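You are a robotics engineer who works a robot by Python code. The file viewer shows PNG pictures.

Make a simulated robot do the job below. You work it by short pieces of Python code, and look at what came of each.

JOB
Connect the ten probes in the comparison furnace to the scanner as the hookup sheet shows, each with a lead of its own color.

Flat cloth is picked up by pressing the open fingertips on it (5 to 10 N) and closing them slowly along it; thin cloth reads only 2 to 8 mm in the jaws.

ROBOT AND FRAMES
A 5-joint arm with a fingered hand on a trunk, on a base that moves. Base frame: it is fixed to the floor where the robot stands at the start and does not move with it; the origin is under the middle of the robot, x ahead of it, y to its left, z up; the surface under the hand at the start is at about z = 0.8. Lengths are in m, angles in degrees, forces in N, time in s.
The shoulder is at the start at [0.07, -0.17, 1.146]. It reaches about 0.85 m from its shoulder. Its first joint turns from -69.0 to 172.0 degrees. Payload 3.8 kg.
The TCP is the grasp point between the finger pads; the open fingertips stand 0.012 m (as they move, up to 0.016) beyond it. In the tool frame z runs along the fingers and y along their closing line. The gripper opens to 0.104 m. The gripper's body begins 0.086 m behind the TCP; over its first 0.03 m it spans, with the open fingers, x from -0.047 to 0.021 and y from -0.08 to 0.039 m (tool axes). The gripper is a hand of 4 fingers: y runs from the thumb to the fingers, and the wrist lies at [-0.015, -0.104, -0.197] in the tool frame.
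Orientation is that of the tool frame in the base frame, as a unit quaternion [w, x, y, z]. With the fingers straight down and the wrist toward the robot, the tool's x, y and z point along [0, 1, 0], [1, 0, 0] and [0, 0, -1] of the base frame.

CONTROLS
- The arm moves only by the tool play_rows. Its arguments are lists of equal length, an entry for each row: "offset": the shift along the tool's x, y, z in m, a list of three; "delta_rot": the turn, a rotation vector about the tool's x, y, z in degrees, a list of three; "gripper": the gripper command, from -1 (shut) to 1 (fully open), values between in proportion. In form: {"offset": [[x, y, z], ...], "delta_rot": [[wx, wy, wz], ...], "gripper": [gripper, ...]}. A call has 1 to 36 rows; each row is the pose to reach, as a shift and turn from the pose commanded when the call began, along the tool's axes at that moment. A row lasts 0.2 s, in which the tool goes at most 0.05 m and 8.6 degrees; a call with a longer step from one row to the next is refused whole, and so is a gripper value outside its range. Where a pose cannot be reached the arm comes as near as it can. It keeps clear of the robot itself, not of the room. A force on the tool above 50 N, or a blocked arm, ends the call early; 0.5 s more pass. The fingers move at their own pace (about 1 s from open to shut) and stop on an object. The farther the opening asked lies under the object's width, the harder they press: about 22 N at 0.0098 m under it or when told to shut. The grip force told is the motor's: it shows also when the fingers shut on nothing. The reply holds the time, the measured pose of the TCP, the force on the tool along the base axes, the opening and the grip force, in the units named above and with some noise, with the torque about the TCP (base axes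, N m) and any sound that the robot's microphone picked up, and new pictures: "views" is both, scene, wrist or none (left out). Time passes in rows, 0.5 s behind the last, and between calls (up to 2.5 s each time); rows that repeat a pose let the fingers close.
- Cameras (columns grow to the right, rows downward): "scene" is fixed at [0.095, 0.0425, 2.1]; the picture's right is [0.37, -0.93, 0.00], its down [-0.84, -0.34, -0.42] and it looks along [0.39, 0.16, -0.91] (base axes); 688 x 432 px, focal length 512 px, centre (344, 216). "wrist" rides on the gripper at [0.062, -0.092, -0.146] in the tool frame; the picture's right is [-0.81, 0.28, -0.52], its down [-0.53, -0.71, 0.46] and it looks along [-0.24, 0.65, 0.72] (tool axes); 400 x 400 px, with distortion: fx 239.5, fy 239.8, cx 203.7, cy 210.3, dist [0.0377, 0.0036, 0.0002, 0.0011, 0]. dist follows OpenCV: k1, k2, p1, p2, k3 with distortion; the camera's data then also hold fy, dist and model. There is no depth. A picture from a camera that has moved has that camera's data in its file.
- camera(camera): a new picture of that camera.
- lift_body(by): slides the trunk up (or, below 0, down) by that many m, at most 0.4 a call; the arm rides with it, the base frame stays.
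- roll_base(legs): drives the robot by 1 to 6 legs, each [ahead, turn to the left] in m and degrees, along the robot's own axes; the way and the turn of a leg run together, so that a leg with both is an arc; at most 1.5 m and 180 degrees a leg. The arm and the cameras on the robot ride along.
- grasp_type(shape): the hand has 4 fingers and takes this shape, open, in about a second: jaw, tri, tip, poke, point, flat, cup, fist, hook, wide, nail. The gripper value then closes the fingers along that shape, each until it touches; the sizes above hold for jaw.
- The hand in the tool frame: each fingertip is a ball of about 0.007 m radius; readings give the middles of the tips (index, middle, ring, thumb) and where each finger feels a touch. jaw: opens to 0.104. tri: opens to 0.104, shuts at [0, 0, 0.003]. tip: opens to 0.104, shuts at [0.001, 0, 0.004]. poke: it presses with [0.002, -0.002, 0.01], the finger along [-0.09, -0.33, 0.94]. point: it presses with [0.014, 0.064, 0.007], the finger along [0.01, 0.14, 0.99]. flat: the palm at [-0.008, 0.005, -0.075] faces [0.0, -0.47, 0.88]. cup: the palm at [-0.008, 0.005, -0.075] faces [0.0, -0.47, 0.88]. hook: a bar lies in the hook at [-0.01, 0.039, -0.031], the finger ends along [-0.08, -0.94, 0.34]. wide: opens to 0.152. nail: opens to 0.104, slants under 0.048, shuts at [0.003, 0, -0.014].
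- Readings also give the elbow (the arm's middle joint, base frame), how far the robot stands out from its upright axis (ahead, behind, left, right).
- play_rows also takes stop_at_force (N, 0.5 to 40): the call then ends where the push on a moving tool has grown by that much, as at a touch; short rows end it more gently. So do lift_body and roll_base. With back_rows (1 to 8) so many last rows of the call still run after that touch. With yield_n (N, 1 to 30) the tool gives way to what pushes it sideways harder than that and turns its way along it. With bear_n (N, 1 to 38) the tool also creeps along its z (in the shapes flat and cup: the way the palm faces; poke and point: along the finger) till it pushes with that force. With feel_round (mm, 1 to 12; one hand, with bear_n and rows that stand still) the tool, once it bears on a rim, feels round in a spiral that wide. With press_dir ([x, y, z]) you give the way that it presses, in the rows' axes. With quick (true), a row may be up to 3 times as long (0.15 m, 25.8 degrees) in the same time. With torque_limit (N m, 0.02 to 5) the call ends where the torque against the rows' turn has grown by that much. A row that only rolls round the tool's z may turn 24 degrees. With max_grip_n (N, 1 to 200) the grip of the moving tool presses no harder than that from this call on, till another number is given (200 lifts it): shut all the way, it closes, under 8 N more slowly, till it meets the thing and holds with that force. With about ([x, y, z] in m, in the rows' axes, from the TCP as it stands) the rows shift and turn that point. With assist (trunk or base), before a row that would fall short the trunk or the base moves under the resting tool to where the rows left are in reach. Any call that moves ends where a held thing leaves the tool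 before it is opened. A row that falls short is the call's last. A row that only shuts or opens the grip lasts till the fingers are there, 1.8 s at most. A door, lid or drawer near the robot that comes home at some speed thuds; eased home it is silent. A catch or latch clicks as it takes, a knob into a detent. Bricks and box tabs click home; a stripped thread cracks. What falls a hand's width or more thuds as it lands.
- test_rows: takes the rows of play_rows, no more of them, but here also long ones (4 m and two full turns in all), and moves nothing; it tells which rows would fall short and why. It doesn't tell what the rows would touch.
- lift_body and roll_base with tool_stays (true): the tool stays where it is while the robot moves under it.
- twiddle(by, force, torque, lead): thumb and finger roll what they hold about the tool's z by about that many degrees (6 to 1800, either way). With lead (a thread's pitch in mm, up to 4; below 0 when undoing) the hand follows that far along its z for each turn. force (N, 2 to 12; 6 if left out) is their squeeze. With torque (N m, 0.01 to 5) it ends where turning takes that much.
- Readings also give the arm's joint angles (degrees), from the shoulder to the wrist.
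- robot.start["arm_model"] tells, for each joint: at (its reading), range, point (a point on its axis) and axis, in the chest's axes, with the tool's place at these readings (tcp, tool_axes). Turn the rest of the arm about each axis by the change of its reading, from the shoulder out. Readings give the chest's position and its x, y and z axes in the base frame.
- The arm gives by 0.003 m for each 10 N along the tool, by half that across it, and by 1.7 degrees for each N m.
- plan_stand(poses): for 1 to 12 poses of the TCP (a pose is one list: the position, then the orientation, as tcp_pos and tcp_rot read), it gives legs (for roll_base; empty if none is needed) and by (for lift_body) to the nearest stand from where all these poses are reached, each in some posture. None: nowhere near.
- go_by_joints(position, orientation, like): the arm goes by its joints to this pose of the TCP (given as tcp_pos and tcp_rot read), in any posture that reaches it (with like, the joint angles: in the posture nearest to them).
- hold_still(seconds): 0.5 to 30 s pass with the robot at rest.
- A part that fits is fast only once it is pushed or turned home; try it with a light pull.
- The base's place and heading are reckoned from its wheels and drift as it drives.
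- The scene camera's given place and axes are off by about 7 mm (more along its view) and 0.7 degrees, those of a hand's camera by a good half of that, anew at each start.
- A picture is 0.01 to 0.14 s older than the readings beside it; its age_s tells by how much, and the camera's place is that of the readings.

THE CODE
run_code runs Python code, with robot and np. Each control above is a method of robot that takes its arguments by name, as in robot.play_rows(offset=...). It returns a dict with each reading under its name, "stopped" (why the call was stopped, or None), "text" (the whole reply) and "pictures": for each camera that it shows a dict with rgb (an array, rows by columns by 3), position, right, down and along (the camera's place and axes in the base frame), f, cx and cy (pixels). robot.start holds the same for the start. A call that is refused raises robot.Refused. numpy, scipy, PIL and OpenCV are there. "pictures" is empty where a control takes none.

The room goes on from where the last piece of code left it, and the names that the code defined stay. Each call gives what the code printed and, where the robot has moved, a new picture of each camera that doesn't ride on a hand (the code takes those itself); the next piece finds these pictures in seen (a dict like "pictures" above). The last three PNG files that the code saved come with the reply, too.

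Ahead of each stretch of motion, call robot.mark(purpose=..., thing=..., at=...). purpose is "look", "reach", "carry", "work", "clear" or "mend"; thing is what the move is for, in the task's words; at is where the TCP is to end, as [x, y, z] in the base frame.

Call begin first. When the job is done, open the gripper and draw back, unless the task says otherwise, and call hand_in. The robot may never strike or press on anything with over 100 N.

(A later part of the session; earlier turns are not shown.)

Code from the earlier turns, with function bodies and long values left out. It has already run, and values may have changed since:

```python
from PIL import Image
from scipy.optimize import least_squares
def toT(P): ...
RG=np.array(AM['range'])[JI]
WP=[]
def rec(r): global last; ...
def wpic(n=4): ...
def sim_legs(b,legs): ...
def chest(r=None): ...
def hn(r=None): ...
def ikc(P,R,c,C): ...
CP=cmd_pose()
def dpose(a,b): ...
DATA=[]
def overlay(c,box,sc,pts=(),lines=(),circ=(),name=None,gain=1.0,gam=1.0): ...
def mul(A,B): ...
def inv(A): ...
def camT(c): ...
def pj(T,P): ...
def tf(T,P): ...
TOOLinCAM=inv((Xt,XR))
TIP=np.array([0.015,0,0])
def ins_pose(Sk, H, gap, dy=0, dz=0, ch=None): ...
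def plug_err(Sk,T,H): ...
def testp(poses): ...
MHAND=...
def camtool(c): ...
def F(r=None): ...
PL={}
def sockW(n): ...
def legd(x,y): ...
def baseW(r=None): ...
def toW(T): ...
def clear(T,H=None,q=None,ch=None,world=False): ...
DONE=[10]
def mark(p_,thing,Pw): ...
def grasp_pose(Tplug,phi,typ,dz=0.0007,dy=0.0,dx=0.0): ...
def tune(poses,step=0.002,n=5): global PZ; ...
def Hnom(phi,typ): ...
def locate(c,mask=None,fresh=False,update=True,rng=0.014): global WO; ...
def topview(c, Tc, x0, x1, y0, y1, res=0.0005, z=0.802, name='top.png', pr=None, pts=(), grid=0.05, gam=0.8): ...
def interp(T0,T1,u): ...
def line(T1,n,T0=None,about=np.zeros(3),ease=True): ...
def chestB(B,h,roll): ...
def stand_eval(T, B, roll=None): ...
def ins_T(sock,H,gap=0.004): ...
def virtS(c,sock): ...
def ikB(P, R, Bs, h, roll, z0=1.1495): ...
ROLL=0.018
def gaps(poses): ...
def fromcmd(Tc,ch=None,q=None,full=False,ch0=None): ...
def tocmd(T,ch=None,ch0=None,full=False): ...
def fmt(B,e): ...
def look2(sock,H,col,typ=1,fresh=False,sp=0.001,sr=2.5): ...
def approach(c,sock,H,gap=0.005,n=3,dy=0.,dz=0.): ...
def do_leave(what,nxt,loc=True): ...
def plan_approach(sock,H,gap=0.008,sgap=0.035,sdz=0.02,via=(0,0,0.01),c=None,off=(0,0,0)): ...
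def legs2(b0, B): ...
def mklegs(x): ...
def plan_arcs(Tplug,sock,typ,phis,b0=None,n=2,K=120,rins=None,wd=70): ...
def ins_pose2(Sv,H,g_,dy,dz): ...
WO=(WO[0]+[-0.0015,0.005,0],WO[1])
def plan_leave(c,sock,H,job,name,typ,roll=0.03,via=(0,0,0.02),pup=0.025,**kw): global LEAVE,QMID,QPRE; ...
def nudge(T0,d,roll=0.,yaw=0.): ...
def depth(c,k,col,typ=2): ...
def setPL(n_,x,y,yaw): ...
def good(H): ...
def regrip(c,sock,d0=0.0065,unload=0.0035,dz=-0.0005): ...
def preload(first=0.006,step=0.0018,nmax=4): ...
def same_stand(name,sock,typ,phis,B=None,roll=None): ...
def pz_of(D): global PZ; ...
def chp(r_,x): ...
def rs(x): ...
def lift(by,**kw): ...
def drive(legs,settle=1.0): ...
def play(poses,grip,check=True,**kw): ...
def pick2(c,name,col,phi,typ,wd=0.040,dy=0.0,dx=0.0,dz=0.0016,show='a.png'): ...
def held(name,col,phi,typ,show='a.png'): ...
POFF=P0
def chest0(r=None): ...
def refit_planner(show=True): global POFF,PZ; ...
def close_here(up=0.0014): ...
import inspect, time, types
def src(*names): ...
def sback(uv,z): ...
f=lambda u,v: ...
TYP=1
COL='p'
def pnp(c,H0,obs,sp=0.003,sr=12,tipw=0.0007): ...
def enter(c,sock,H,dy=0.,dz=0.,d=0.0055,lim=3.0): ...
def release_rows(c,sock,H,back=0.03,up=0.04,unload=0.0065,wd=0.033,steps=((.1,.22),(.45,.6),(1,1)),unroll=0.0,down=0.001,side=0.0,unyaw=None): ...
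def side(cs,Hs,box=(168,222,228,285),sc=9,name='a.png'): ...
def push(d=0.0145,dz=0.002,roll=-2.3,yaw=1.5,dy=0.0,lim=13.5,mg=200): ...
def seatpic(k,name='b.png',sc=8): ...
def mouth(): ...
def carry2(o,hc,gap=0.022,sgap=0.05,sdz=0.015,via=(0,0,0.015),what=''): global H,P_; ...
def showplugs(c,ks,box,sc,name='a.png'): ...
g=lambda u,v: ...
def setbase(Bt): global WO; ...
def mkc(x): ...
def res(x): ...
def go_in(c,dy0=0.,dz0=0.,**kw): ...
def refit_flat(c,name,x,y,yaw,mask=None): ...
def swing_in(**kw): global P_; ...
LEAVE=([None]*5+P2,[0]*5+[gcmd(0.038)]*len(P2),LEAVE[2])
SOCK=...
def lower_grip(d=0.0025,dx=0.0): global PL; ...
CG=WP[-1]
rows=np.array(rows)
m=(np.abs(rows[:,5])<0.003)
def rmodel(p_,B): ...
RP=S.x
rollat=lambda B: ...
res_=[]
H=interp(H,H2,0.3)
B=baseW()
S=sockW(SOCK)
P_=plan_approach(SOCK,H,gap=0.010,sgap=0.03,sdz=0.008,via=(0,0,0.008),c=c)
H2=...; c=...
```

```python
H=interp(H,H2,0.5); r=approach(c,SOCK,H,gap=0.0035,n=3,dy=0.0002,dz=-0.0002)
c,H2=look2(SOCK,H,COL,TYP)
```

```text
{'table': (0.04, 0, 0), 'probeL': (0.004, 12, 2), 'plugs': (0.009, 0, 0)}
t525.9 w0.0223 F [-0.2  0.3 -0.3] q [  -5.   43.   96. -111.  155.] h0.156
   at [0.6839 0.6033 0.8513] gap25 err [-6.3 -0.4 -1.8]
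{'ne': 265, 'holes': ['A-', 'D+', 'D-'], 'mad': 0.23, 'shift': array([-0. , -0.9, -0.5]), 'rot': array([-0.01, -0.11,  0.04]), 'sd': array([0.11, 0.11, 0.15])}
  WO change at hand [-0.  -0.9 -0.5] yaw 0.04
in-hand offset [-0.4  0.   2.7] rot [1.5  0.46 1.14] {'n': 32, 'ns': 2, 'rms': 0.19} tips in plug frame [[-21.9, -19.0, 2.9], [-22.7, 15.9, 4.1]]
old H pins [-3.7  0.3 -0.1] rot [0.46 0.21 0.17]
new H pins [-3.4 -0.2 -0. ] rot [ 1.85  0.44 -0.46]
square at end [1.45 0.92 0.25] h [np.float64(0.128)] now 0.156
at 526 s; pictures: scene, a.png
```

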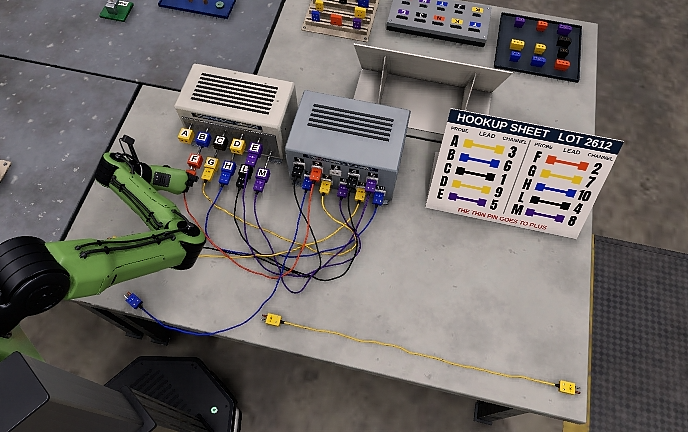

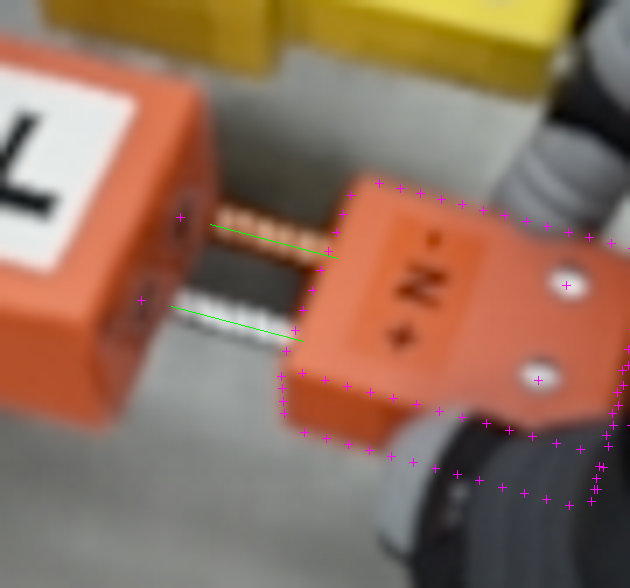

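```python
H=interp(H,H2,0.4); mark('work','orange lead\'s plug into probe F',ins_T(SOCK,H,-0.015)[0])
r=enter(c,SOCK,H,dy=0.0002,dz=-0.0002,d=0.0062,lim=3.5)
c=wpic(4); locate(c,MHAND); e=plug_err(sockW(SOCK),mul(c['Tw'],TOOLinCAM),H); print('pins',(e[0]*1e3).round(1),e[1])
def preload1(first=0.005,step=0.0016,nmax=4):
    for k in range(nmax):
        d=first if k==0 else (step if -F()[0]<5.0 else 0.0); T0=fromcmd(CP); Ts=[nudge(T0,[d*u,0.15*d*u,0.05*d*u],0,0)[0] for u in((.4,.7,1) if k==0 else (1,))]
        r=play(Ts+Ts[-1:]*3,-1,max_grip_n=200); print('   grip',r['finger_force'],r['ft_torque'])
        if r['finger_force']>17.5 or r['stopped']: break
    return r
if not r['stopped'] and e[0][0]>0.003 and -F()[0]<3.6: r=preload1()
c=seatpic(SOCK,sc=7)
```

```text
t527.3 STOPPED: stopped in row 5: the force on the tool changed by as much as was asked; the commanded pose now lies on the row's line, as far along as the tool got w0.0223 F [-0.  -0.2  0.6] q [  -5.   43.   95. -111.  154.] h0.157
    stopped in row 5 : the force on the tool changed by as much as was asked; the commanded pose now lies on the row's line, as far along as the tool got
   at [0.6847 0.5972 0.8476] gap26 err [-15.3  -5.4  -5.1]
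cmd pins [-2.7 -4.2 -3.8]
{'ne': 261, 'holes': ['D+', 'D-'], 'mad': 0.24, 'shift': array([-0.3,  1.2, -0.4]), 'rot': array([ 0.01, -0.09, -0.03]), 'sd': array([0.1 , 0.11, 0.14])}
  WO change at hand [-0.3  1.2 -0.4] yaw -0.03
pins [-2.8 -4.5 -3.3] [ 0.21  0.96 -0.2 ]
{'ne': 262, 'holes': ['D+', 'D-'], 'mad': 0.24, 'shift': array([-0. ,  0. , -0.4]), 'rot': array([ 0.01, -0.09,  0.01]), 'sd': array([0.1 , 0.11, 0.14])}
  WO change at hand [-0.   0.  -0.4] yaw 0.01
tool-based pins [-2.8 -4.5 -3.3] [ 0.21  0.95 -0.19]
at 527 s; pictures: scene, b.png
```

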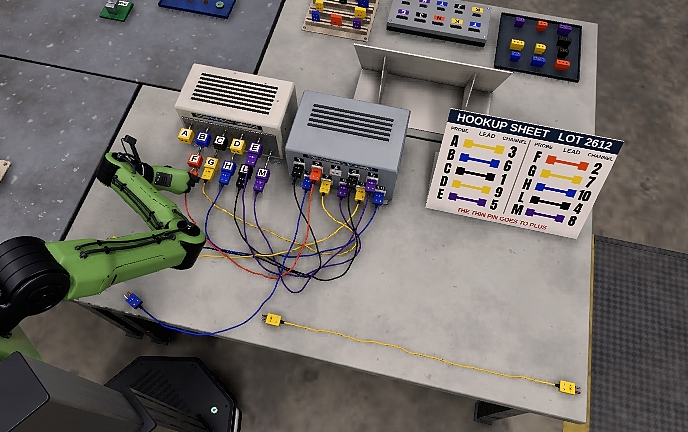

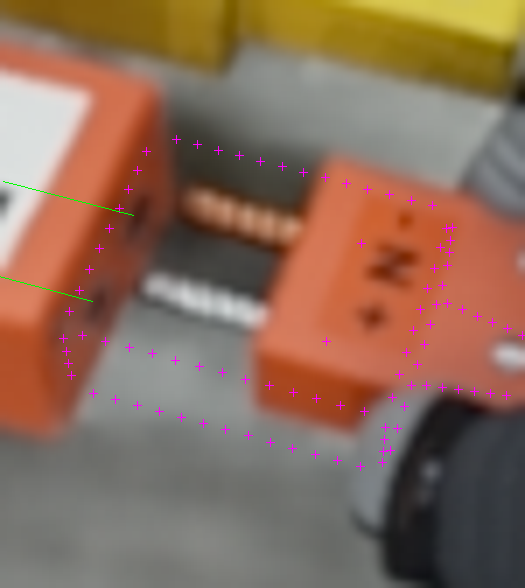

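```python
print(last['text'][:900])
cp=WP[-3]; c,H2=look2(SOCK,H,COL,TYP); side([cp,c],[H,H],box=(120,215,230,290),sc=7,name='b.png'); print(cp['read']['clock'],cp['read']['fingertips'][0],cp['read']['fingertips'][3],last['fingertips'][0],last['fingertips'][3])
```

```text
clock: 527.3
tcp_pos: [0.5948, 0.6785, 0.8462]
tcp_rot: [-0.009, 0.97, 0.056, 0.235]
wrist_force: [0.0, -0.2, 0.6]
ft_torque: [-0.03, -0.03, 0.0]
grip_width: 0.0223
finger_force: 11.5
shape: tip
fingertips: [[0.0002, 0.0182, 0.0041], [-0.0083, -0.0024, -0.0579], [-0.0254, -0.0036, -0.0653], [0.0003, -0.0159, 0.0026]]
touch: [[-0.0003, 0.0144, 0.0042], -, -, [0.0003, -0.0107, 0.002]]
joint angles: [-4.8, 42.8, 0.0, 95.2, 0.0, -111.3, 154.3]
elbow: [0.3223, 0.5313, 1.0505]
joints allow a turn about the tool's z of: [0.0, 0.0]
trunk travel left (down, up): [-0.755, 0.185]
robot x, y, heading: [-0.0765, 0.6267, 65.7]
stands out: [0.425, 0.272, 0.309, 0.609]
chest position: [-0.0282, 0.6059, 1.3066]
chest axes: [[0.4119, 0.9112, -0.0001], [-0.9105, 0.4116, 0.0389], [0.0355, -0.0159, 0.9992]]
stops so far: 2
stopped in row 5: the force on the tool changed by as much as was asked; the commanded
{'ne': 264, 'holes': ['D+', 'D-'], 'mad': 0.24, 'shift': array([-0. ,  0. , -0.4]), 'rot': array([ 0.  , -0.09,  0.  ]), 'sd': array([0.1 , 0.11, 0.14])}
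  WO change at hand [-0.   0.  -0.4] yaw 0.00
in-hand offset [-1.1 -0.1  2.8] rot [ 1.63 -0.04  1.49] {'n': 31, 'ns': 2, 'rms': 0.22} tips in plug frame [[-22.3, -18.0, 2.3], [-22.0, 16.1, 2.7]]
old H pins [-2.8 -4.5 -3.3] rot [ 0.2   0.96 -0.19]
new H pins [-3.3 -4.6 -2.9] rot [ 1.16  0.6  -0.23]
square at end [1.39 0.85 0.23] h [np.float64(0.129)] now 0.157
525.9 [0.0013, 0.0191, 0.004] [0.001, -0.0157, 0.0015] [0.0002, 0.0182, 0.0041] [0.0003, -0.0159, 0.0026]
at 527 s; pictures: a.png, b.png
```

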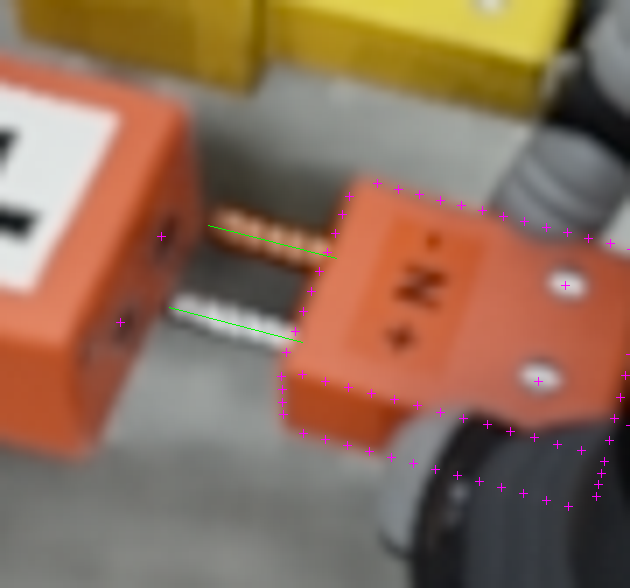

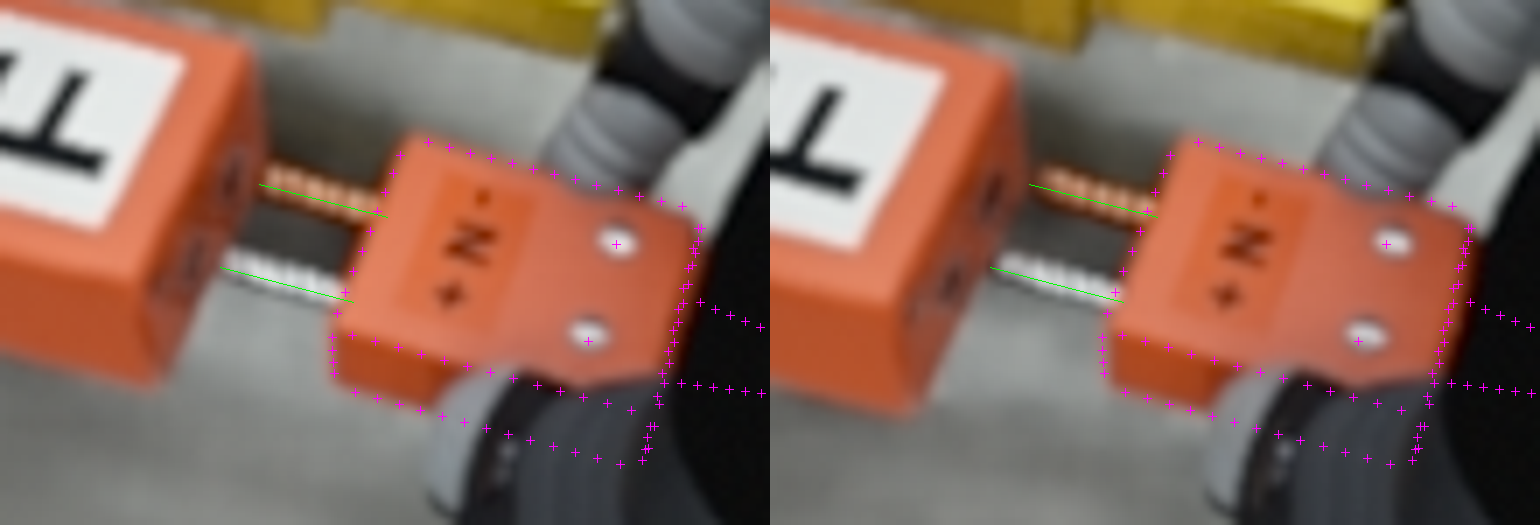

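```python
a,b=DATA[-2],DATA[-1]; print(dpose(b['cmd'],a['cmd']),dpose(camtool(b['cam']),camtool(a['cam'])),dpose(a['cmd'],camtool(a['cam'])),dpose(b['cmd'],camtool(b['cam'])))
print(last['text'][850:1400])
for D0,D1 in zip(DATA[:-1],DATA[1:]):
    if D1['read']['stopped'] and 'changed' in D1['read']['stopped']: print(D1['read']['clock'],D1['read']['stopped'][:20],F(D1['read']),'real moved',(dpose(camtool(D1['cam']),camtool(D0['cam']))[0]*1e3).round(1),'gap',(dpose(D1['cmd'],camtool(D1['cam']))[0]*1e3).round(0))
```

```text
(array([ 0.0013, -0.0048, -0.0014]), array([-0.55,  0.72, -0.07])) (array([ 0.0008, -0.0052, -0.0038]), array([-0.7 ,  0.6 ,  0.03])) (array([0.0049, 0.0246, 0.0008]), array([ 0.52, -1.14,  1.13])) (array([0.0054, 0.025 , 0.0031]), array([ 0.67, -1.01,  1.04]))
ool changed by as much as was asked; the commanded pose now lies on the row's line, as far along as the tool got
37.3 the force on the too [ 0.4 -0.1 -0.7] real moved [ -0.3   1.8 -26.3] gap [-4.  6. -6.]
47.7 stopped in row 13: t [-2.6  0.1  0.6] real moved [25.8 -4.8 -3.2] gap [-8. -5. 10.]
49.4 stopped in row 6: th [-6.8 -1.1  3.4] real moved [ 2.9  3.  -0.1] gap [-7. -7.  8.]
279.3 stopped in row 7: th [-7.2 -0.1  1.2] real moved [7.  1.4 0.1] gap [ 4. -5. 11.]
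326.8 stopped in row 5: th [0.  0.3 2.1] real moved [  6.8   9.2 -32.8] gap [-7.  0. -9.]
393.3 stopped in row 2: th [-9.3  1.7  2.2] real moved [ 1.9  0.2 -2.6] gap [ -6. -16.  14.]
527.3 stopped in row 5: th [-0.  -0.2  0.6] real moved [ 0.8 -5.2 -3.8] gap [ 5. 25.  3.]
at 527 s; pictures: none, as the robot has not moved
```

```python
H=interp(H,H2,0.6); Sv=virtS(c,SOCK); T0=fromcmd(CP)
P_=line(ins_pose(Sv,H,0.0025,0.0004,0.0),2,about=tf(H,TIP))+[ins_pose2(Sv,H,g_,0.0004,0.0) for g_ in(0.0022,0.001,-0.0005,-0.002,-0.0035)]
r=play(P_,-1,stop_at_force=6); print('grip',r['finger_force'],toT(r['ft_torque']))
c,H2=look2(SOCK,H,COL,TYP)
```

```text
t529.2 w0.0214 F [-4.3  0.6  0.5] q [  -4.   43.   95. -111.  154.] h0.157
   at [0.6881 0.6041 0.8514] gap27 err [-9.3 -0.4 -1.1]
grip 17.8 [-0.0182  0.013   0.01  ]
{'ne': 267, 'holes': ['A+', 'A-', 'D+', 'D-'], 'mad': 0.23, 'shift': array([-0. , -0.1, -0.3]), 'rot': array([ 0.12, -0.09,  0.07]), 'sd': array([0.1 , 0.11, 0.14])}
  WO change at hand [-0.  -0.1 -0.3] yaw 0.07
in-hand offset [-2.5  0.1  1.6] rot [1.41 0.7  3.16] {'n': 27, 'ns': 2, 'rms': 0.3} tips in plug frame [[-21.7, -17.8, 3.4], [-20.9, 15.8, 3.3]]
old H pins [1.1 0.7 0.1] rot [1.24 0.77 0.01]
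new H pins [-0.5  1.8 -1.3] rot [1.42 1.37 1.66]
square at end [1.65 0.97 0.27] h [np.float64(0.123)] now 0.157
at 529 s; pictures: scene, a.png
```

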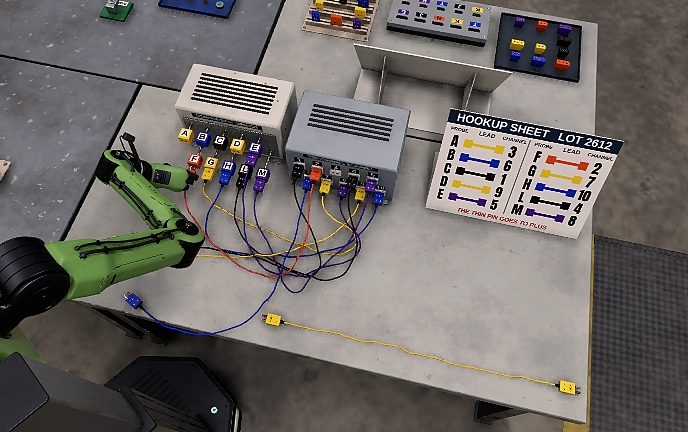

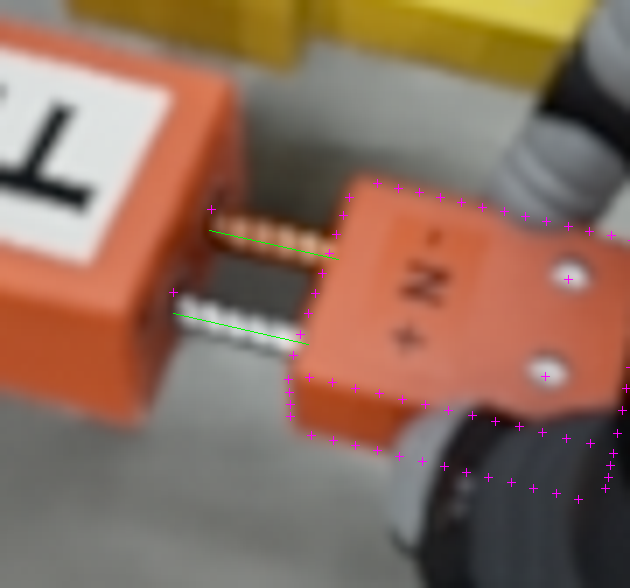

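```python
c=wpic(12); locate(c,MHAND); S=sockW(SOCK); Tc=c['Tw']; print('cam',Tc[0],(S[0]-Tc[0])/np.linalg.norm(S[0]-Tc[0]))
box=(135,222,180,267); hp=[S[0]+[0,s_*.00555,0] for s_ in(1,-1)]; print(pj(Tc,hp))
lines=[pj(Tc,[h_+[0,0.002*np.cos(a),0.002*np.sin(a)] for a in np.linspace(0,6.29,20)]) for h_ in hp]+[pj(Tc,[hp[0],hp[0]+[0,0,0.004]])]
a=overlay(c,box,18,gam=.7); b=overlay(c,box,18,lines=lines,gam=.7); im=Image.new('RGB',(a.width*2,a.height)); im.paste(a,(0,0)); im.paste(b,(a.width,0)); im.save('a.png')
```

```text
{'ne': 268, 'holes': ['A+', 'A-', 'D+', 'D-'], 'mad': 0.23, 'shift': array([ 0. , -0. , -0.3]), 'rot': array([ 0.12, -0.08, -0.  ]), 'sd': array([0.1 , 0.11, 0.14])}
  WO change at hand [ 0.  -0.  -0.3] yaw -0.00
cam [0.6813 0.6936 1.0063] [ 0.2412 -0.4722 -0.8479]
[[153.2441 252.3736]
 [158.6524 240.4676]]
at 529 s; pictures: a.png
```

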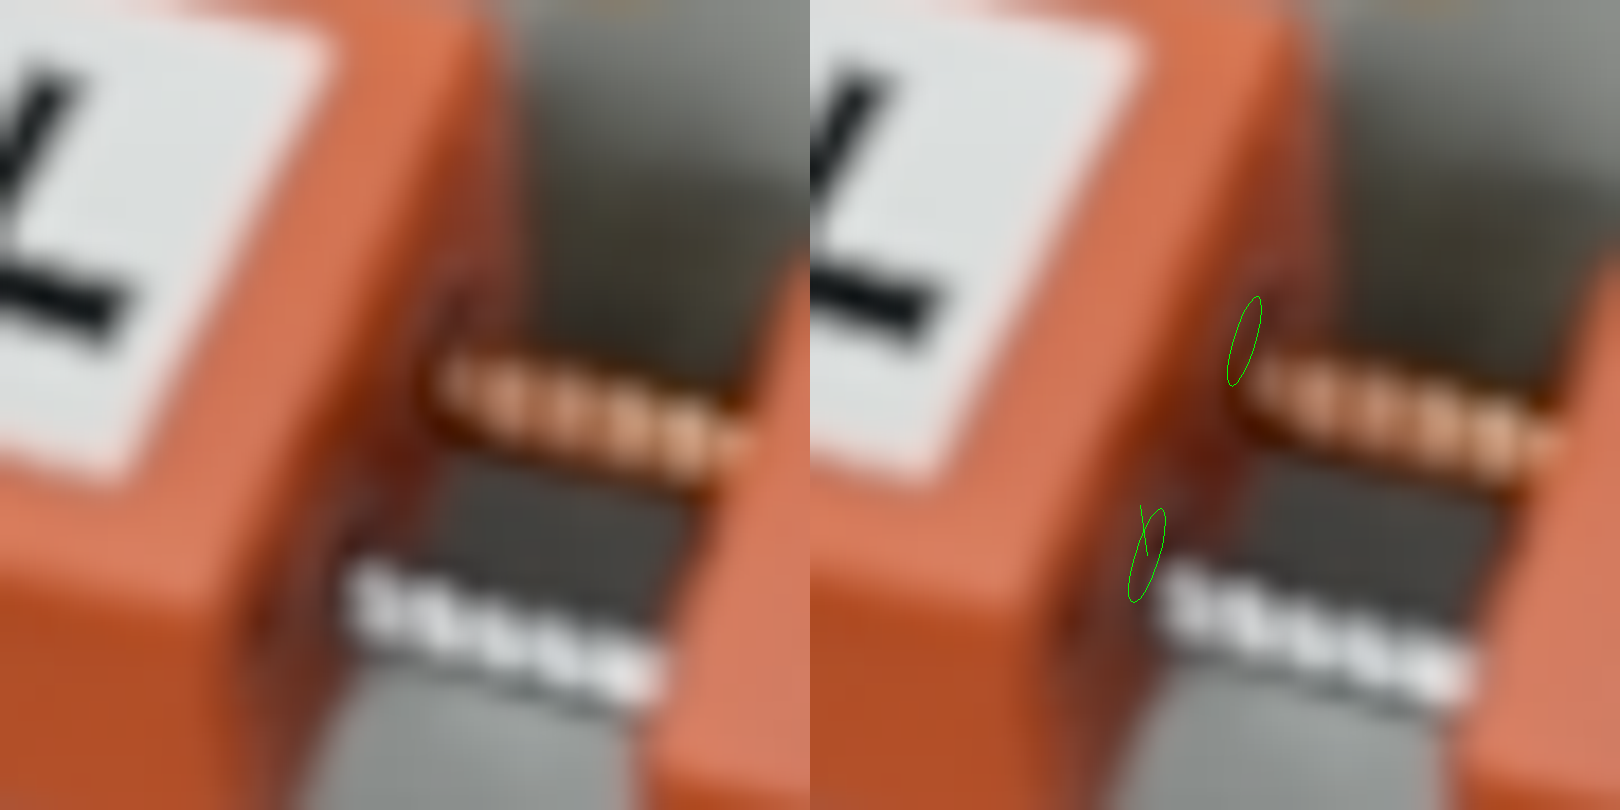

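```python
Sv=virtS(c,SOCK); T0=fromcmd(CP); e0=plug_err(Sv,T0,H)[0]; print(e0)
# the arm is bent back by about 2.4 mm under the load, which virtS counts as an offset
Sv=(Sv[0]-inv(WO)[1]@[0.0022,0,0],Sv[1])
P_=[ins_pose2(Sv,H,0.001,0.0005,0.0005),ins_pose2(Sv,H,0.0015,0.0,0.0022),ins_pose2(Sv,H,0.0012,-0.0001,0.0024)]+[ins_pose2(Sv,H,g_,-0.0001,0.0023) for g_ in(0.0,-0.0015,-0.003,-0.0045)]
r=play(P_,-1); print('grip',r['finger_force'],toT(r['ft_torque']))
c,H2=look2(SOCK,H,COL,TYP)
```

```text
[0.0011 0.0006 0.0001]
t531.0 w0.0217 F [-1.1  0.3  0.4] q [  -4.   43.   95. -111.  154.] h0.157
   at [0.6912 0.6034 0.8513] gap27 err [-7.3  0.5 -3.9]
grip 7.9 [-0.013  -0.0182  0.01  ]
{'ne': 276, 'holes': ['A-', 'D+', 'D-'], 'mad': 0.24, 'shift': array([-0.1, -0.3,  0.3]), 'rot': array([-0.06, -0.02, -0.06]), 'sd': array([0.1 , 0.11, 0.13])}
  WO change at hand [-0.1 -0.3  0.3] yaw -0.06
in-hand offset [-1.8  0.   2. ] rot [ 0.71 -0.57  3.42] {'n': 29, 'ns': 2, 'rms': 0.23} tips in plug frame [[-22.8, -19.1, 2.3], [-21.6, 16.3, 2.6]]
old H pins [3.7 0.2 1.6] rot [1.04 0.6  0.1 ]
new H pins [2.8 1.4 1.3] rot [ 0.5  -0.06  2.02]
square at end [0.59 0.33 0.1 ] h [np.float64(0.143)] now 0.157
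at 531 s; pictures: scene, a.png
```

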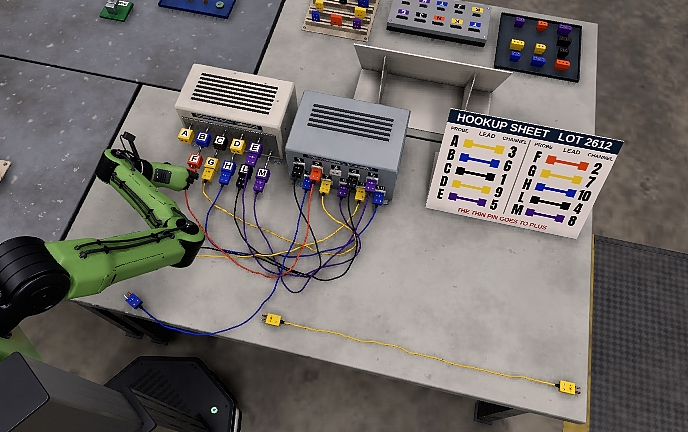

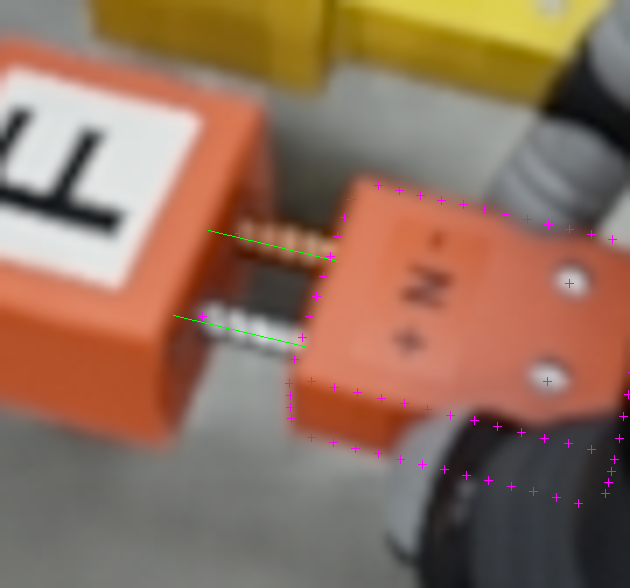

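```python
r=preload1(first=0.007); mouth(); c=seatpic(SOCK,sc=7)
```

```text
t532.4 w0.0218 F [-3.5 -1.1  0.8] q [  -3.   43.   93. -110.  152.] h0.157
   at [0.696  0.6035 0.853 ] gap29 err [-9.7  0.4 -2.3]
   grip 22.3 [0.05, 0.0, -0.06]
   on plug F [ 3.5  1.1 -0.8] M [-0.06  0.01  0.02]
{'ne': 280, 'holes': ['A-', 'D+', 'D-'], 'mad': 0.26, 'shift': array([ 0.7,  0. , -0.5]), 'rot': array([-0.07, -0.01, -0.03]), 'sd': array([0.09, 0.12, 0.12])}
  WO change at hand [ 0.7  0.  -0.5] yaw -0.03
tool-based pins [9.8 0.6 1.5] [0.94 0.95 0.26]
at 532 s; pictures: scene, b.png
```

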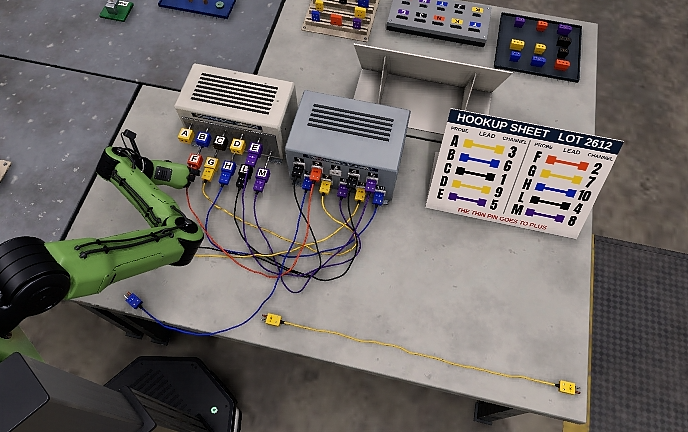

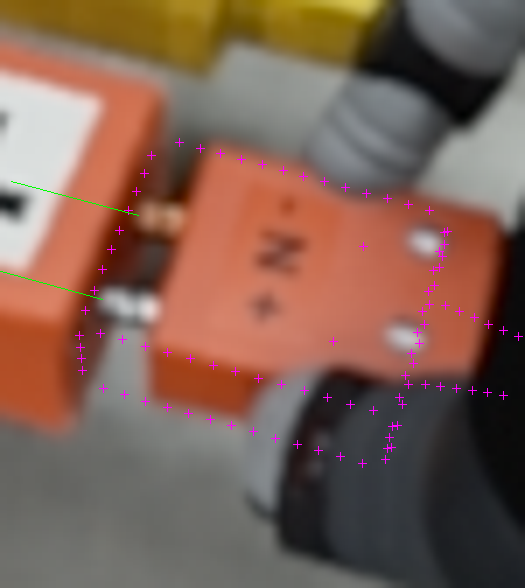

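```python
r=push(d=0.0155,dz=0.0005,roll=0,yaw=-1.5,dy=0.002,lim=16); mouth(); c=seatpic(SOCK,sc=7)
```

```text
gaps 29
t534.7 STOPPED: stopped in row 8: the force on the tool changed by as much as was asked; the commanded pose now lies on the row's line, as far along as the tool got w0.0213 F [2.5 4.4 9.7] q [   0.   43.   89. -111.  151.] h0.157 HEARD snap
    stopped in row 8 : the force on the tool changed by as much as was asked; the commanded pose now lies on the row's line, as far along as the tool got
   at [0.7048 0.6015 0.8512] gap26 err [-17.1  -3.4  -4.4]
   grip 21.9 torque [0.06 0.01 0.08] [-0.0006, 0.0165, 0.0026] [-0.001, -0.0169, 0.0017]
   on plug F [-2.4 -4.4 -9.7] M [-0.02 -0.25  0.02]
{'ne': 282, 'holes': ['D+'], 'mad': 0.28, 'shift': array([ 0.1,  0.9, -0.3]), 'rot': array([-0.04, -0.04,  0.06]), 'sd': array([0.09, 0.12, 0.12])}
  WO change at hand [ 0.1  0.9 -0.3] yaw 0.06
tool-based pins [17.6 -2.2 -0.6] [ 0.06  2.34 -1.95]
at 535 s; pictures: scene, b.png
```

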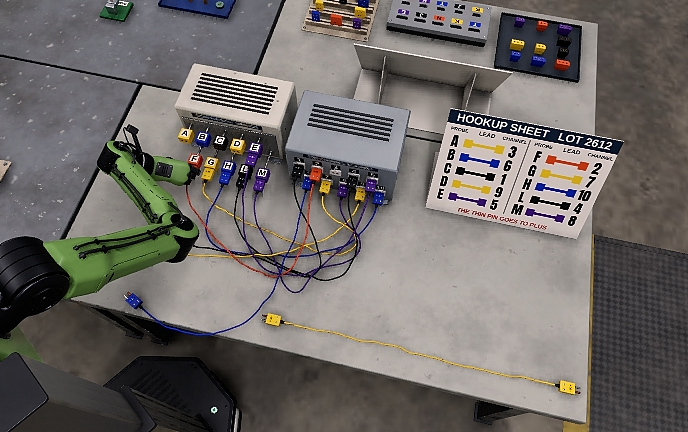

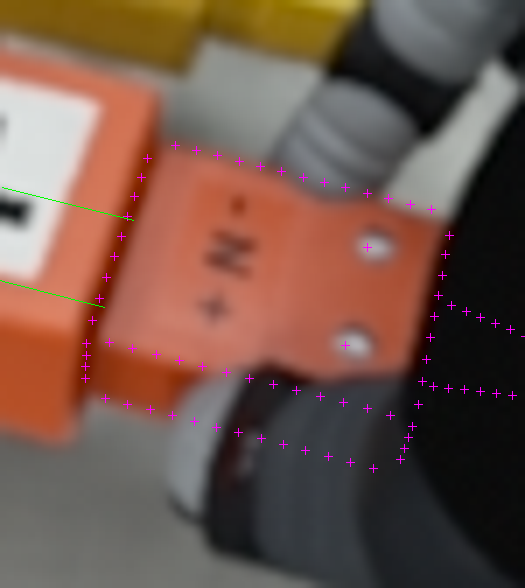

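```python
Tp=fromcmd(DATA[-2]['cmd']); T0=fromcmd(CP); print(dpose(T0,Tp))
Ts=[nudge(Tp,[d_,0.0008,0.0004],0,-1)[0] for d_ in(0.0085,0.0115,0.0135)]; print(gaps(Ts))
r=play(Ts,-1); print('grip',r['finger_force']); mouth(); c=seatpic(SOCK,sc=7)
```

```text
(array([ 0.0047, -0.0048, -0.0056]), array([-1.06,  2.11, -2.53]))
[25, 25, 26, 26]
t535.8 w0.0205 F [-11.8  -0.1   2.6] q [   0.   43.   89. -110.  151.] h0.157
   at [0.7084 0.6046 0.8534] gap32 err [-11.4  -2.9  -2.9]
grip 22.0
   on plug F [11.8  0.2 -2.6] M [-0.13 -0.    0.18]
{'ne': 286, 'holes': ['A-', 'D+'], 'mad': 0.3, 'shift': array([-0.2, -1.4, -0.3]), 'rot': array([-0.05,  0.02, -0.03]), 'sd': array([0.09, 0.13, 0.13])}
  WO change at hand [-0.2 -1.4 -0.3] yaw -0.03
tool-based pins [20.3 -0.6  1.5] [ 0.56  1.8  -1.21]
at 536 s; pictures: scene, b.png
```

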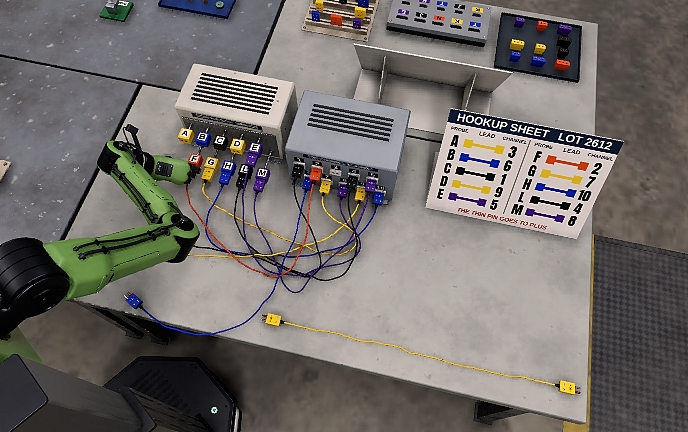

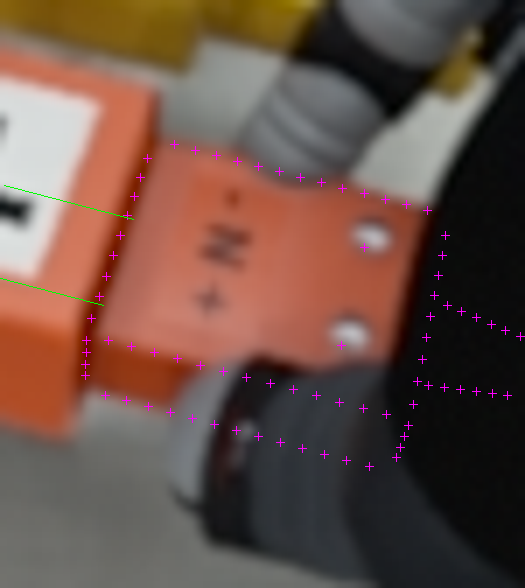

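```python
DONE.append('F'); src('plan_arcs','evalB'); print(ROLL)
setPL('y2L',0.470,0.738,97)
out=plan_arcs(PL['y2L'],'D',1,[20,24,28],K=80)
for o in out: print(o[1],np.round(o[3],2),'roll pick %.3f'%rollat(o[3]),[np.round(x,2) for x in o[4:]])
```

```text
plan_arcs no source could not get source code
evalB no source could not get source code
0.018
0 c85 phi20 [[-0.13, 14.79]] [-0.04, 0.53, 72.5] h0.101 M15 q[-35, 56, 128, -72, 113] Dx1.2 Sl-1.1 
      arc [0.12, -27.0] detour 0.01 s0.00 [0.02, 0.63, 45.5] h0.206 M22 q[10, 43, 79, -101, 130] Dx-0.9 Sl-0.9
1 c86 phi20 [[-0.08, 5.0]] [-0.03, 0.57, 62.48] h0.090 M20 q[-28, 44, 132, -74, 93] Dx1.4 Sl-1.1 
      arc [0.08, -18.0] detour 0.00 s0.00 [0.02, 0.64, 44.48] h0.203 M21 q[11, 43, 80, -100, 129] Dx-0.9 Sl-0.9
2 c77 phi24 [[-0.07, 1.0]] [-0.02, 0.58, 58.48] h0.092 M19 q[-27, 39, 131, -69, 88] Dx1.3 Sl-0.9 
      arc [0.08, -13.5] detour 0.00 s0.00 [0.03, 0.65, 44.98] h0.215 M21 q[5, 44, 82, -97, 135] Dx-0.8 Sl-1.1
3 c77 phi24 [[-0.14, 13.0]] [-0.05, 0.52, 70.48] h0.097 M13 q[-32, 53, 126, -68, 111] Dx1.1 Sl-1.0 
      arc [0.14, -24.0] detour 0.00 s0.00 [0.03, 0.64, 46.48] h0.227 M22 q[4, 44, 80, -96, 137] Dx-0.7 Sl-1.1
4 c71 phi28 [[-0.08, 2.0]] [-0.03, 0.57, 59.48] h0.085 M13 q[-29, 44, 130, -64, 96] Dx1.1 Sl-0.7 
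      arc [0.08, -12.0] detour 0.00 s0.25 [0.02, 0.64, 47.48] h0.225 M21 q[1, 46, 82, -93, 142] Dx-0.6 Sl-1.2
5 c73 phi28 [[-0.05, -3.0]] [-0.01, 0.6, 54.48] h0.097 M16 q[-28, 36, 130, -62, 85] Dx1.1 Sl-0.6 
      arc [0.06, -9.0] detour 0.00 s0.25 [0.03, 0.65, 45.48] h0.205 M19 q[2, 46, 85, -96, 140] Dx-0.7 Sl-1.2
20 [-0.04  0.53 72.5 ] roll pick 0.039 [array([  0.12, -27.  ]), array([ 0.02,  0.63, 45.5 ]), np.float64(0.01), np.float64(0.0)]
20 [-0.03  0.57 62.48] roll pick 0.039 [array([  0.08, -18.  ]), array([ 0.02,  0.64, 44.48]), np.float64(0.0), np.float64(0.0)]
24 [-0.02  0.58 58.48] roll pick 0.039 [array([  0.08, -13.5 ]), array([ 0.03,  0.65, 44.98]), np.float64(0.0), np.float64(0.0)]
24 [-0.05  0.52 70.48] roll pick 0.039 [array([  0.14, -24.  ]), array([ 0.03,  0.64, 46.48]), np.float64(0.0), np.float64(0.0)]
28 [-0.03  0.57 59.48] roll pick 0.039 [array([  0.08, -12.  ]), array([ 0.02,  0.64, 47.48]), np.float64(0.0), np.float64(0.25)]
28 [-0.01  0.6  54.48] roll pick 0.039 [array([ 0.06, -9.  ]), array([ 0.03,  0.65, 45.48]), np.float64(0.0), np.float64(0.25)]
at 536 s; pictures: none, as the robot has not moved
```

```python
QLO=np.array([-60,-15,45,-111,-165.]); QHI=np.array([160,72,136,108,164.])
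def evalS(T,Bs,hmin=0.06,hmax=0.32):
    hs=np.arange(hmin,hmax+1e-6,0.01); rl=np.round(rmodel(RP,Bs)/0.004)*0.004; h=np.full(len(Bs),np.nan); Q=np.full((len(Bs),5),np.nan)
    for r_ in np.unique(rl):
        I=np.nonzero(rl==r_)[0]; q,res=ikB(T[0],T[1],np.repeat(Bs[I,None],len(hs),1),np.broadcast_to(hs,(len(I),len(hs))),min(r_,0.039))
        with np.errstate(invalid='ignore'): cr=(res[:,:-1]*res[:,1:]<=0)&(np.abs(q[:,:-1,4]-q[:,1:,4])<30)
        has=cr.any(1); j=cr.shape[1]-1-cr[:,::-1].argmax(1); k=np.arange(len(I)); u=res[k,j]/(res[k,j]-res[k,j+1]+1e-12)
        h[I[has]]=(hs[j]+u*.01)[has]; Q[I[has]]=(q[k,j]*(1-u[:,None])+q[k,j+1]*u[:,None])[has]
    with np.errstate(invalid='ignore'): ok=np.isfinite(h)&(Q>QLO).all(1)&(Q<QHI).all(1)
    return h,Q,ok
def robust(T,Bs,**kw):
    h,Q,ok=evalS(T,Bs,**kw); I=np.nonzero(ok)[0]; dh=np.zeros(len(Bs))
    for d in([0,0,1.2],[0,0,-1.2]):
        if len(I):
            h2,Q2,_=evalS(T,Bs[I]+d,hmin=0.02,hmax=0.335); good_=np.isfinite(h2)&(Q2[:,3]>-113.5)&(Q2[:,4]<168); dh[I]=np.maximum(dh[I],np.nan_to_num(np.abs(h2-h[I]))); ok[I[~good_]]=False; I=I[good_]
    return h,Q,ok,dh
def okstand(Bs): return (Bs[:,0]<=0.086)&(legd(Bs[:,0],Bs[:,1])>=0.353)
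def pathok(b,legs):
    p_=sim_legs(b,legs); return p_[:,0].max()<=max(0.09,b[0]+0.001) and legd(p_[:,0],p_[:,1]).min()>=min(0.349,legd(np.array([b[0]]),np.array([b[1]]))[0]-0.001)
def Mof(T,B):
    e=stand_eval(T,B,min(0.0391,rollat(B)+0.002)); return e
def ins_stands(sock,H,Mmax=0.027):
    S=sockW(sock)[0]; G=np.stack(np.meshgrid(np.arange(-0.02,0.0861,0.015),np.arange(S[1]-0.3,S[1]+0.3,0.02),np.arange(30,85,1.5),indexing='ij'),-1).reshape(-1,3); G=G[okstand(G)]
    T=ins_T(sock,H,-0.008); h,Q,ok,dh=robust(T,G); return G[ok],h[ok],Q[ok],dh[ok]
def plan3(name,sock,typ,phis,b0=None,n=2,Mmax=0.027,Mp=0.027):
    b0=baseW() if b0 is None else b0; out=[]
    for phi in phis:
        Hn=Hnom(phi,typ); Tg=toW(grasp_pose(PL[name],phi,typ,dz=0.0005)); Ti=ins_T(sock,Hn,-0.008); G,hi,Qi,dhi=ins_stands(sock,Hn)
        if not len(G): continue
        sel=np.random.RandomState(0).permutation(len(G))[:260]; Ms=np.array([(lambda e:e['M'] if e else 1)(Mof(Ti,G[i])) for i in sel]); sel,Ms=sel[Ms<Mmax],Ms[Ms<Mmax]
        if not len(sel): continue
        D,Tt=np.meshgrid(np.r_[0,np.arange(0.04,0.56,0.03)],np.arange(-66,31,3.)); D,Tt=D.ravel(),Tt.ravel()
        ii=np.repeat(np.arange(len(sel)),len(D)); Dd=np.tile(D,len(sel)); Td=np.tile(Tt,len(sel)); Bi=G[sel][ii]; a=np.radians(Bi[:,2]-Td/2); ch=Dd*np.sinc(np.radians(Td)/2/np.pi)
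        Bp=np.c_[Bi[:,0]-ch*np.cos(a),Bi[:,1]-ch*np.sin(a),Bi[:,2]-Td]; rr=np.hypot(*(Tg[0][:2]-Bp[:,:2]).T); k=okstand(Bp)&(rr>0.42)&(rr<0.8)
        c1,lg=legs2(b0,Bp[k]); ii,Dd,Td,Bp=ii[k],Dd[k],Td[k],Bp[k]
        cost=c1+Dd*25+np.abs(Td)*.25+10*((Dd>0)|(Td!=0))+dhi[sel][ii]*150+np.clip(Ms[ii]-0.018,0,None)*600; o_=np.argsort(cost)[:25000]
        hp,Qp,ok,dhp=robust(Tg,Bp[o_]); o_,hp,Qp,dhp=o_[ok],hp[ok],Qp[ok],dhp[ok]
        cost2=cost[o_]+dhp*150+np.abs(hp-hn())*30+np.abs(hi[sel][ii[o_]]-hp-0.08)*30; cnt=0; used=[]
        for j in np.argsort(cost2)[:400]:
            i=o_[j]; legs=mklegs(lg[i]); arc=[float(Dd[i]),float(Td[i])]
            if any(np.abs(Bp[i]-u_).dot([1,1,.01])<0.06 for u_ in used) or not pathok(b0,legs) or not pathok(Bp[i],[arc]): continue
            e=Mof(Tg,Bp[i])
            if not e or e['M']>Mp: continue
            Bi_=G[sel][ii[i]]; used.append(Bp[i]); print(len(out),'c%.0f phi%d'%(cost2[j],phi),np.round(legs,2).tolist(),fmt(Bp[i],e),'\n      arc',np.round(arc,2),fmt(Bi_,Mof(Ti,Bi_)),'roll %.3f'%rollat(Bi_))
            out.append((cost2[j],phi,legs,Bp[i],arc,Bi_)); cnt+=1
            if cnt>=n: break
    return out
t0=time.time(); out=plan3('y2L','D',1,[20,24,28]); print(time.time()-t0)
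```

```text
0 c57 phi20 [[0.0, 37.77], [-0.33, 3.75]] [0.05, 0.32, 99.0] h0.131 M9 q[-27, 49, 115, -81, 124] Dx1.5 Sl-1.5 
      arc [  0. -24.] [0.05, 0.32, 75.0] h0.300 M15 q[16, 38, 52, -96, 152] Dx-0.7 Sl-1.1 roll 0.022
1 c58 phi20 [[0.0, 34.06], [-0.39, 8.96]] [0.05, 0.26, 100.5] h0.137 M9 q[-16, 44, 106, -81, 116] Dx1.5 Sl-1.3 
      arc [  0. -21.] [0.05, 0.26, 79.5] h0.275 M5 q[22, 39, 47, -98, 152] Dx-1.0 Sl-1.1 roll 0.020
2 c57 phi24 [[0.0, 26.35], [-0.43, 15.17]] [0.02, 0.22, 99.0] h0.127 M12 q[-9, 43, 99, -75, 113] Dx1.3 Sl-1.2 
      arc [  0. -15.] [0.02, 0.22, 84.0] h0.235 M17 q[24, 44, 46, -100, 153] Dx-1.4 Sl-1.1 roll 0.028
3 c57 phi24 [[0.0, 38.44], [-0.35, 1.58]] [0.05, 0.3, 97.5] h0.106 M9 q[-23, 49, 117, -81, 124] Dx1.6 Sl-1.5 
      arc [  0. -18.] [0.05, 0.3, 79.5] h0.315 M9 q[15, 38, 46, -91, 158] Dx-0.8 Sl-1.3 roll 0.020
4 c57 phi28 [[0.0, 37.71], [-0.37, 2.31]] [0.05, 0.28, 97.5] h0.088 M9 q[-22, 50, 117, -80, 126] Dx1.5 Sl-1.5 
      arc [  0. -15.] [0.05, 0.28, 82.5] h0.306 M4 q[13, 40, 48, -91, 162] Dx-0.7 Sl-1.4 roll 0.018
5 c57 phi28 [[0.0, 35.51], [-0.32, 3.01]] [0.04, 0.32, 96.0] h0.089 M10 q[-30, 56, 121, -78, 134] Dx1.3 Sl-1.6 
      arc [  0. -21.] [0.04, 0.32, 75.0] h0.234 M19 q[10, 42, 70, -106, 157] Dx-0.3 Sl-1.0 roll 0.027
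92.93737030029297
at 536 s; pictures: none, as the robot has not moved
```

```python
out_a=out; print(sback((5,170),0.81),sback((0,160),0.81))
_ins=ins_stands
def ins_stands(sock,H,Mmax=0.027):
    G,h,Q,dh=_ins(sock,H); k=(G[:,1]>=YMIN)&(Q[:,2]>=62); return G[k],h[k],Q[k],dh[k]
YMIN=0.44; out=plan3('y2L','D',1,[22,28])
```

```text
[0.6139 1.1438 0.81  ] [0.6413 1.1746 0.81  ]
0 c61 phi22 [[0.0, 30.97], [-0.26, 0.05]] [0.01, 0.38, 88.5] h0.099 M19 q[-28, 52, 124, -81, 120] Dx1.6 Sl-1.5 
      arc [  0.19 -36.  ] [0.07, 0.56, 52.5] h0.248 M17 q[0, 41, 86, -103, 144] Dx-0.2 Sl-1.1 roll 0.027
1 c61 phi22 [[0.0, 34.45], [-0.23, -0.43]] [0.02, 0.41, 91.5] h0.095 M11 q[-43, 64, 129, -80, 140] Dx1.3 Sl-1.7 
      arc [  0.16 -39.  ] [0.07, 0.56, 52.5] h0.248 M17 q[0, 41, 86, -103, 144] Dx-0.2 Sl-1.1 roll 0.027
2 c60 phi28 [[0.0, 20.47], [-0.26, -1.45]] [-0.04, 0.38, 76.5] h0.086 M24 q[-12, 40, 117, -73, 98] Dx1.4 Sl-1.1 
      arc [  0.22 -27.  ] [0.05, 0.58, 49.5] h0.173 M24 q[0, 46, 98, -111, 144] Dx-0.3 Sl-1.2 roll 0.033
3 c60 phi28 [[0.0, 23.37], [-0.24, -1.35]] [-0.03, 0.41, 79.5] h0.078 M20 q[-23, 50, 125, -75, 113] Dx1.4 Sl-1.3 
      arc [  0.19 -30.  ] [0.05, 0.58, 49.5] h0.173 M24 q[0, 46, 98, -111, 144] Dx-0.3 Sl-1.2 roll 0.033
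at 536 s; pictures: none, as the robot has not moved
```

```python
YMIN=0.0
plan_leave(c,'F',H,out_a[5],'y2L',1,roll=0.025,unload=0.009,side=0.0,down=-0.001,wd=0.033,back=0.035,up=0.035)
print('QPRE',QPRE.round(0),'QMID',QMID.round(0))
```

```text
pre: h0.083 turn [ 1.46 -1.84 -0.23] q [-32.  61. 127. -84. 138.] clear {'table': (0.028, 1)}
safe q [-32.  61. 127. -84. 138.] target [-32.  61. 127. -84. 138.]
legs [[0.0, 35.512], [-0.325, 3.007]] end [ 0.04    0.3187 96.    ] hand [[0.61, 0.69, 0.91], [0.57, 0.87, 0.91], [0.47, 1.03, 0.91], [0.47, 0.88, 0.91], [0.47, 0.73, 0.91]] leg dist 0.363 max bx 0.040 clear {}
release clear {'table': (0.047, 1, 0), 'probeL': (0.013, 1, 0), 'plugs': (-0.002, 0, 0)} 
swing 12 [ -32.   45.  103. -120.  138.] [ -4.  61. 127. -84. 152.] {'probeL': (0.058, 1, 0), 'plugs': (0.034, 0, 0)}
  path [[0.675, 0.607, 0.894], [0.675, 0.609, 0.896], [0.663, 0.63, 0.911], [0.646, 0.654, 0.92], [0.628, 0.678, 0.915], [0.62, 0.686, 0.911]]
17 every row is in reach
gaps [24, 24, 21, 21, 20, 20, 18, 15, 13, 13]
QPRE [-32.  61. 127. -84. 138.] QMID [-32.  61. 127. -84. 138.]
at 536 s; pictures: scene
```

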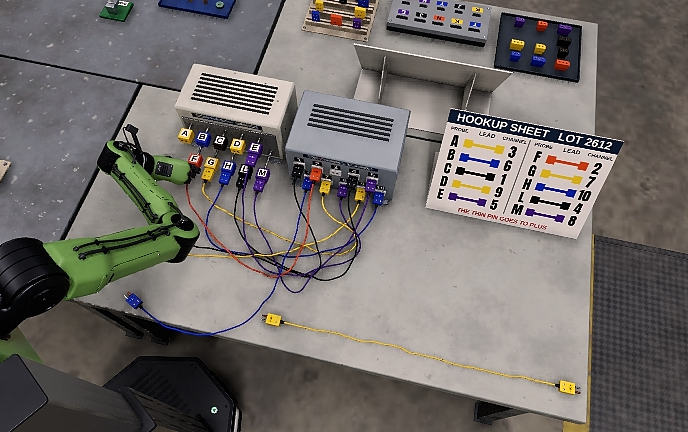

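```python
plan_leave(c,'F',H,out_a[5],'y2L',1,roll=0.025,unload=0.009,side=0.0,down=-0.001,wd=0.033,back=0.008,up=0.024,steps=((.2,.25),(.6,.62),(1,1)),via=(-0.01,0,0.015))
P_=LEAVE[0]; Qs=np.array([ikc(*T,*chest())[0] for T in P_]); print(Qs[:,3].round(0)); print([min(v[0] for k,v in clear(T).items()) for T in P_])
if testp(P_).startswith('every') and Qs[:,3].min()>-116.5:
    c=do_leave('orange lead\'s plug in probe F','yellow lead\'s free plug',loc=False)
    if c is not None:
        c['Tw']=mul(WO,camT(c)); topview(c,c['Tw'],0.3,0.7,0.5,0.9,res=0.0006,name='a.png',grid=0.05,z=0.806)
```

```text
pre: h0.083 turn [ 1.46 -1.84 -0.23] q [-32.  61. 127. -84. 138.] clear {'table': (0.028, 1)}
safe q [-32.  61. 127. -84. 138.] target [-32.  61. 127. -84. 138.]
legs [[0.0, 35.512], [-0.325, 3.007]] end [ 0.04    0.3187 96.    ] hand [[0.61, 0.69, 0.91], [0.57, 0.87, 0.91], [0.47, 1.03, 0.91], [0.47, 0.88, 0.91], [0.47, 0.73, 0.91]] leg dist 0.363 max bx 0.040 clear {}
release clear {'table': (0.047, 1, 0), 'probeL': (0.013, 1, 0), 'plugs': (-0.002, 0, 0)} 
swing 12 [ -32.   45.   97. -115.  138.] [ -1.  61. 127. -84. 150.] {'probeL': (0.032, 0, 0), 'plugs': (0.022, 0, 0)}
  path [[0.702, 0.607, 0.883], [0.7, 0.609, 0.885], [0.676, 0.63, 0.899], [0.649, 0.654, 0.91], [0.628, 0.678, 0.912], [0.62, 0.686, 0.911]]
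17 every row is in reach
gaps [24, 24, 23, 21, 19, 19, 18, 15, 13, 13]
[-110. -110. -112. -114. -116. -115. -114. -112. -110. -107. -105. -101.  -97.  -93.  -88.  -85.  -84.]
[-0.002, -0.002, 0.003, 0.012, 0.021, 0.022, 0.026, 0.031, 0.036, 0.041, 0.048, 0.055, 0.062, 0.07, 0.077, 0.083, 0.085]
t537.8 w0.0298 F [ 0.3 -0.5 -1. ] q [  -2.   44.   96. -116.  152.] h0.157
   at [0.6959 0.6048 0.8775] gap25 err [-6.5 -1.9 -5.2]
t540.7 w0.0375 F [0.4 1.  0. ] q [-33.  62. 128. -84. 139.] h0.157
   at [0.618  0.6827 0.9102] gap15 err [-2.5 -3.3 -1. ]
t544.3 w0.0375 F [-0.  -0.3 -0.4] q [-34.  62. 124. -79. 140.] h0.157
   at [0.4755 0.72   0.901 ] gap3
  base [ 0.0437  0.3185 95.4807] roll 0.0141 pitch -0.0005 poff [ 3. -3. -2.]
at 545 s; pictures: scene, b.png, a.png
```

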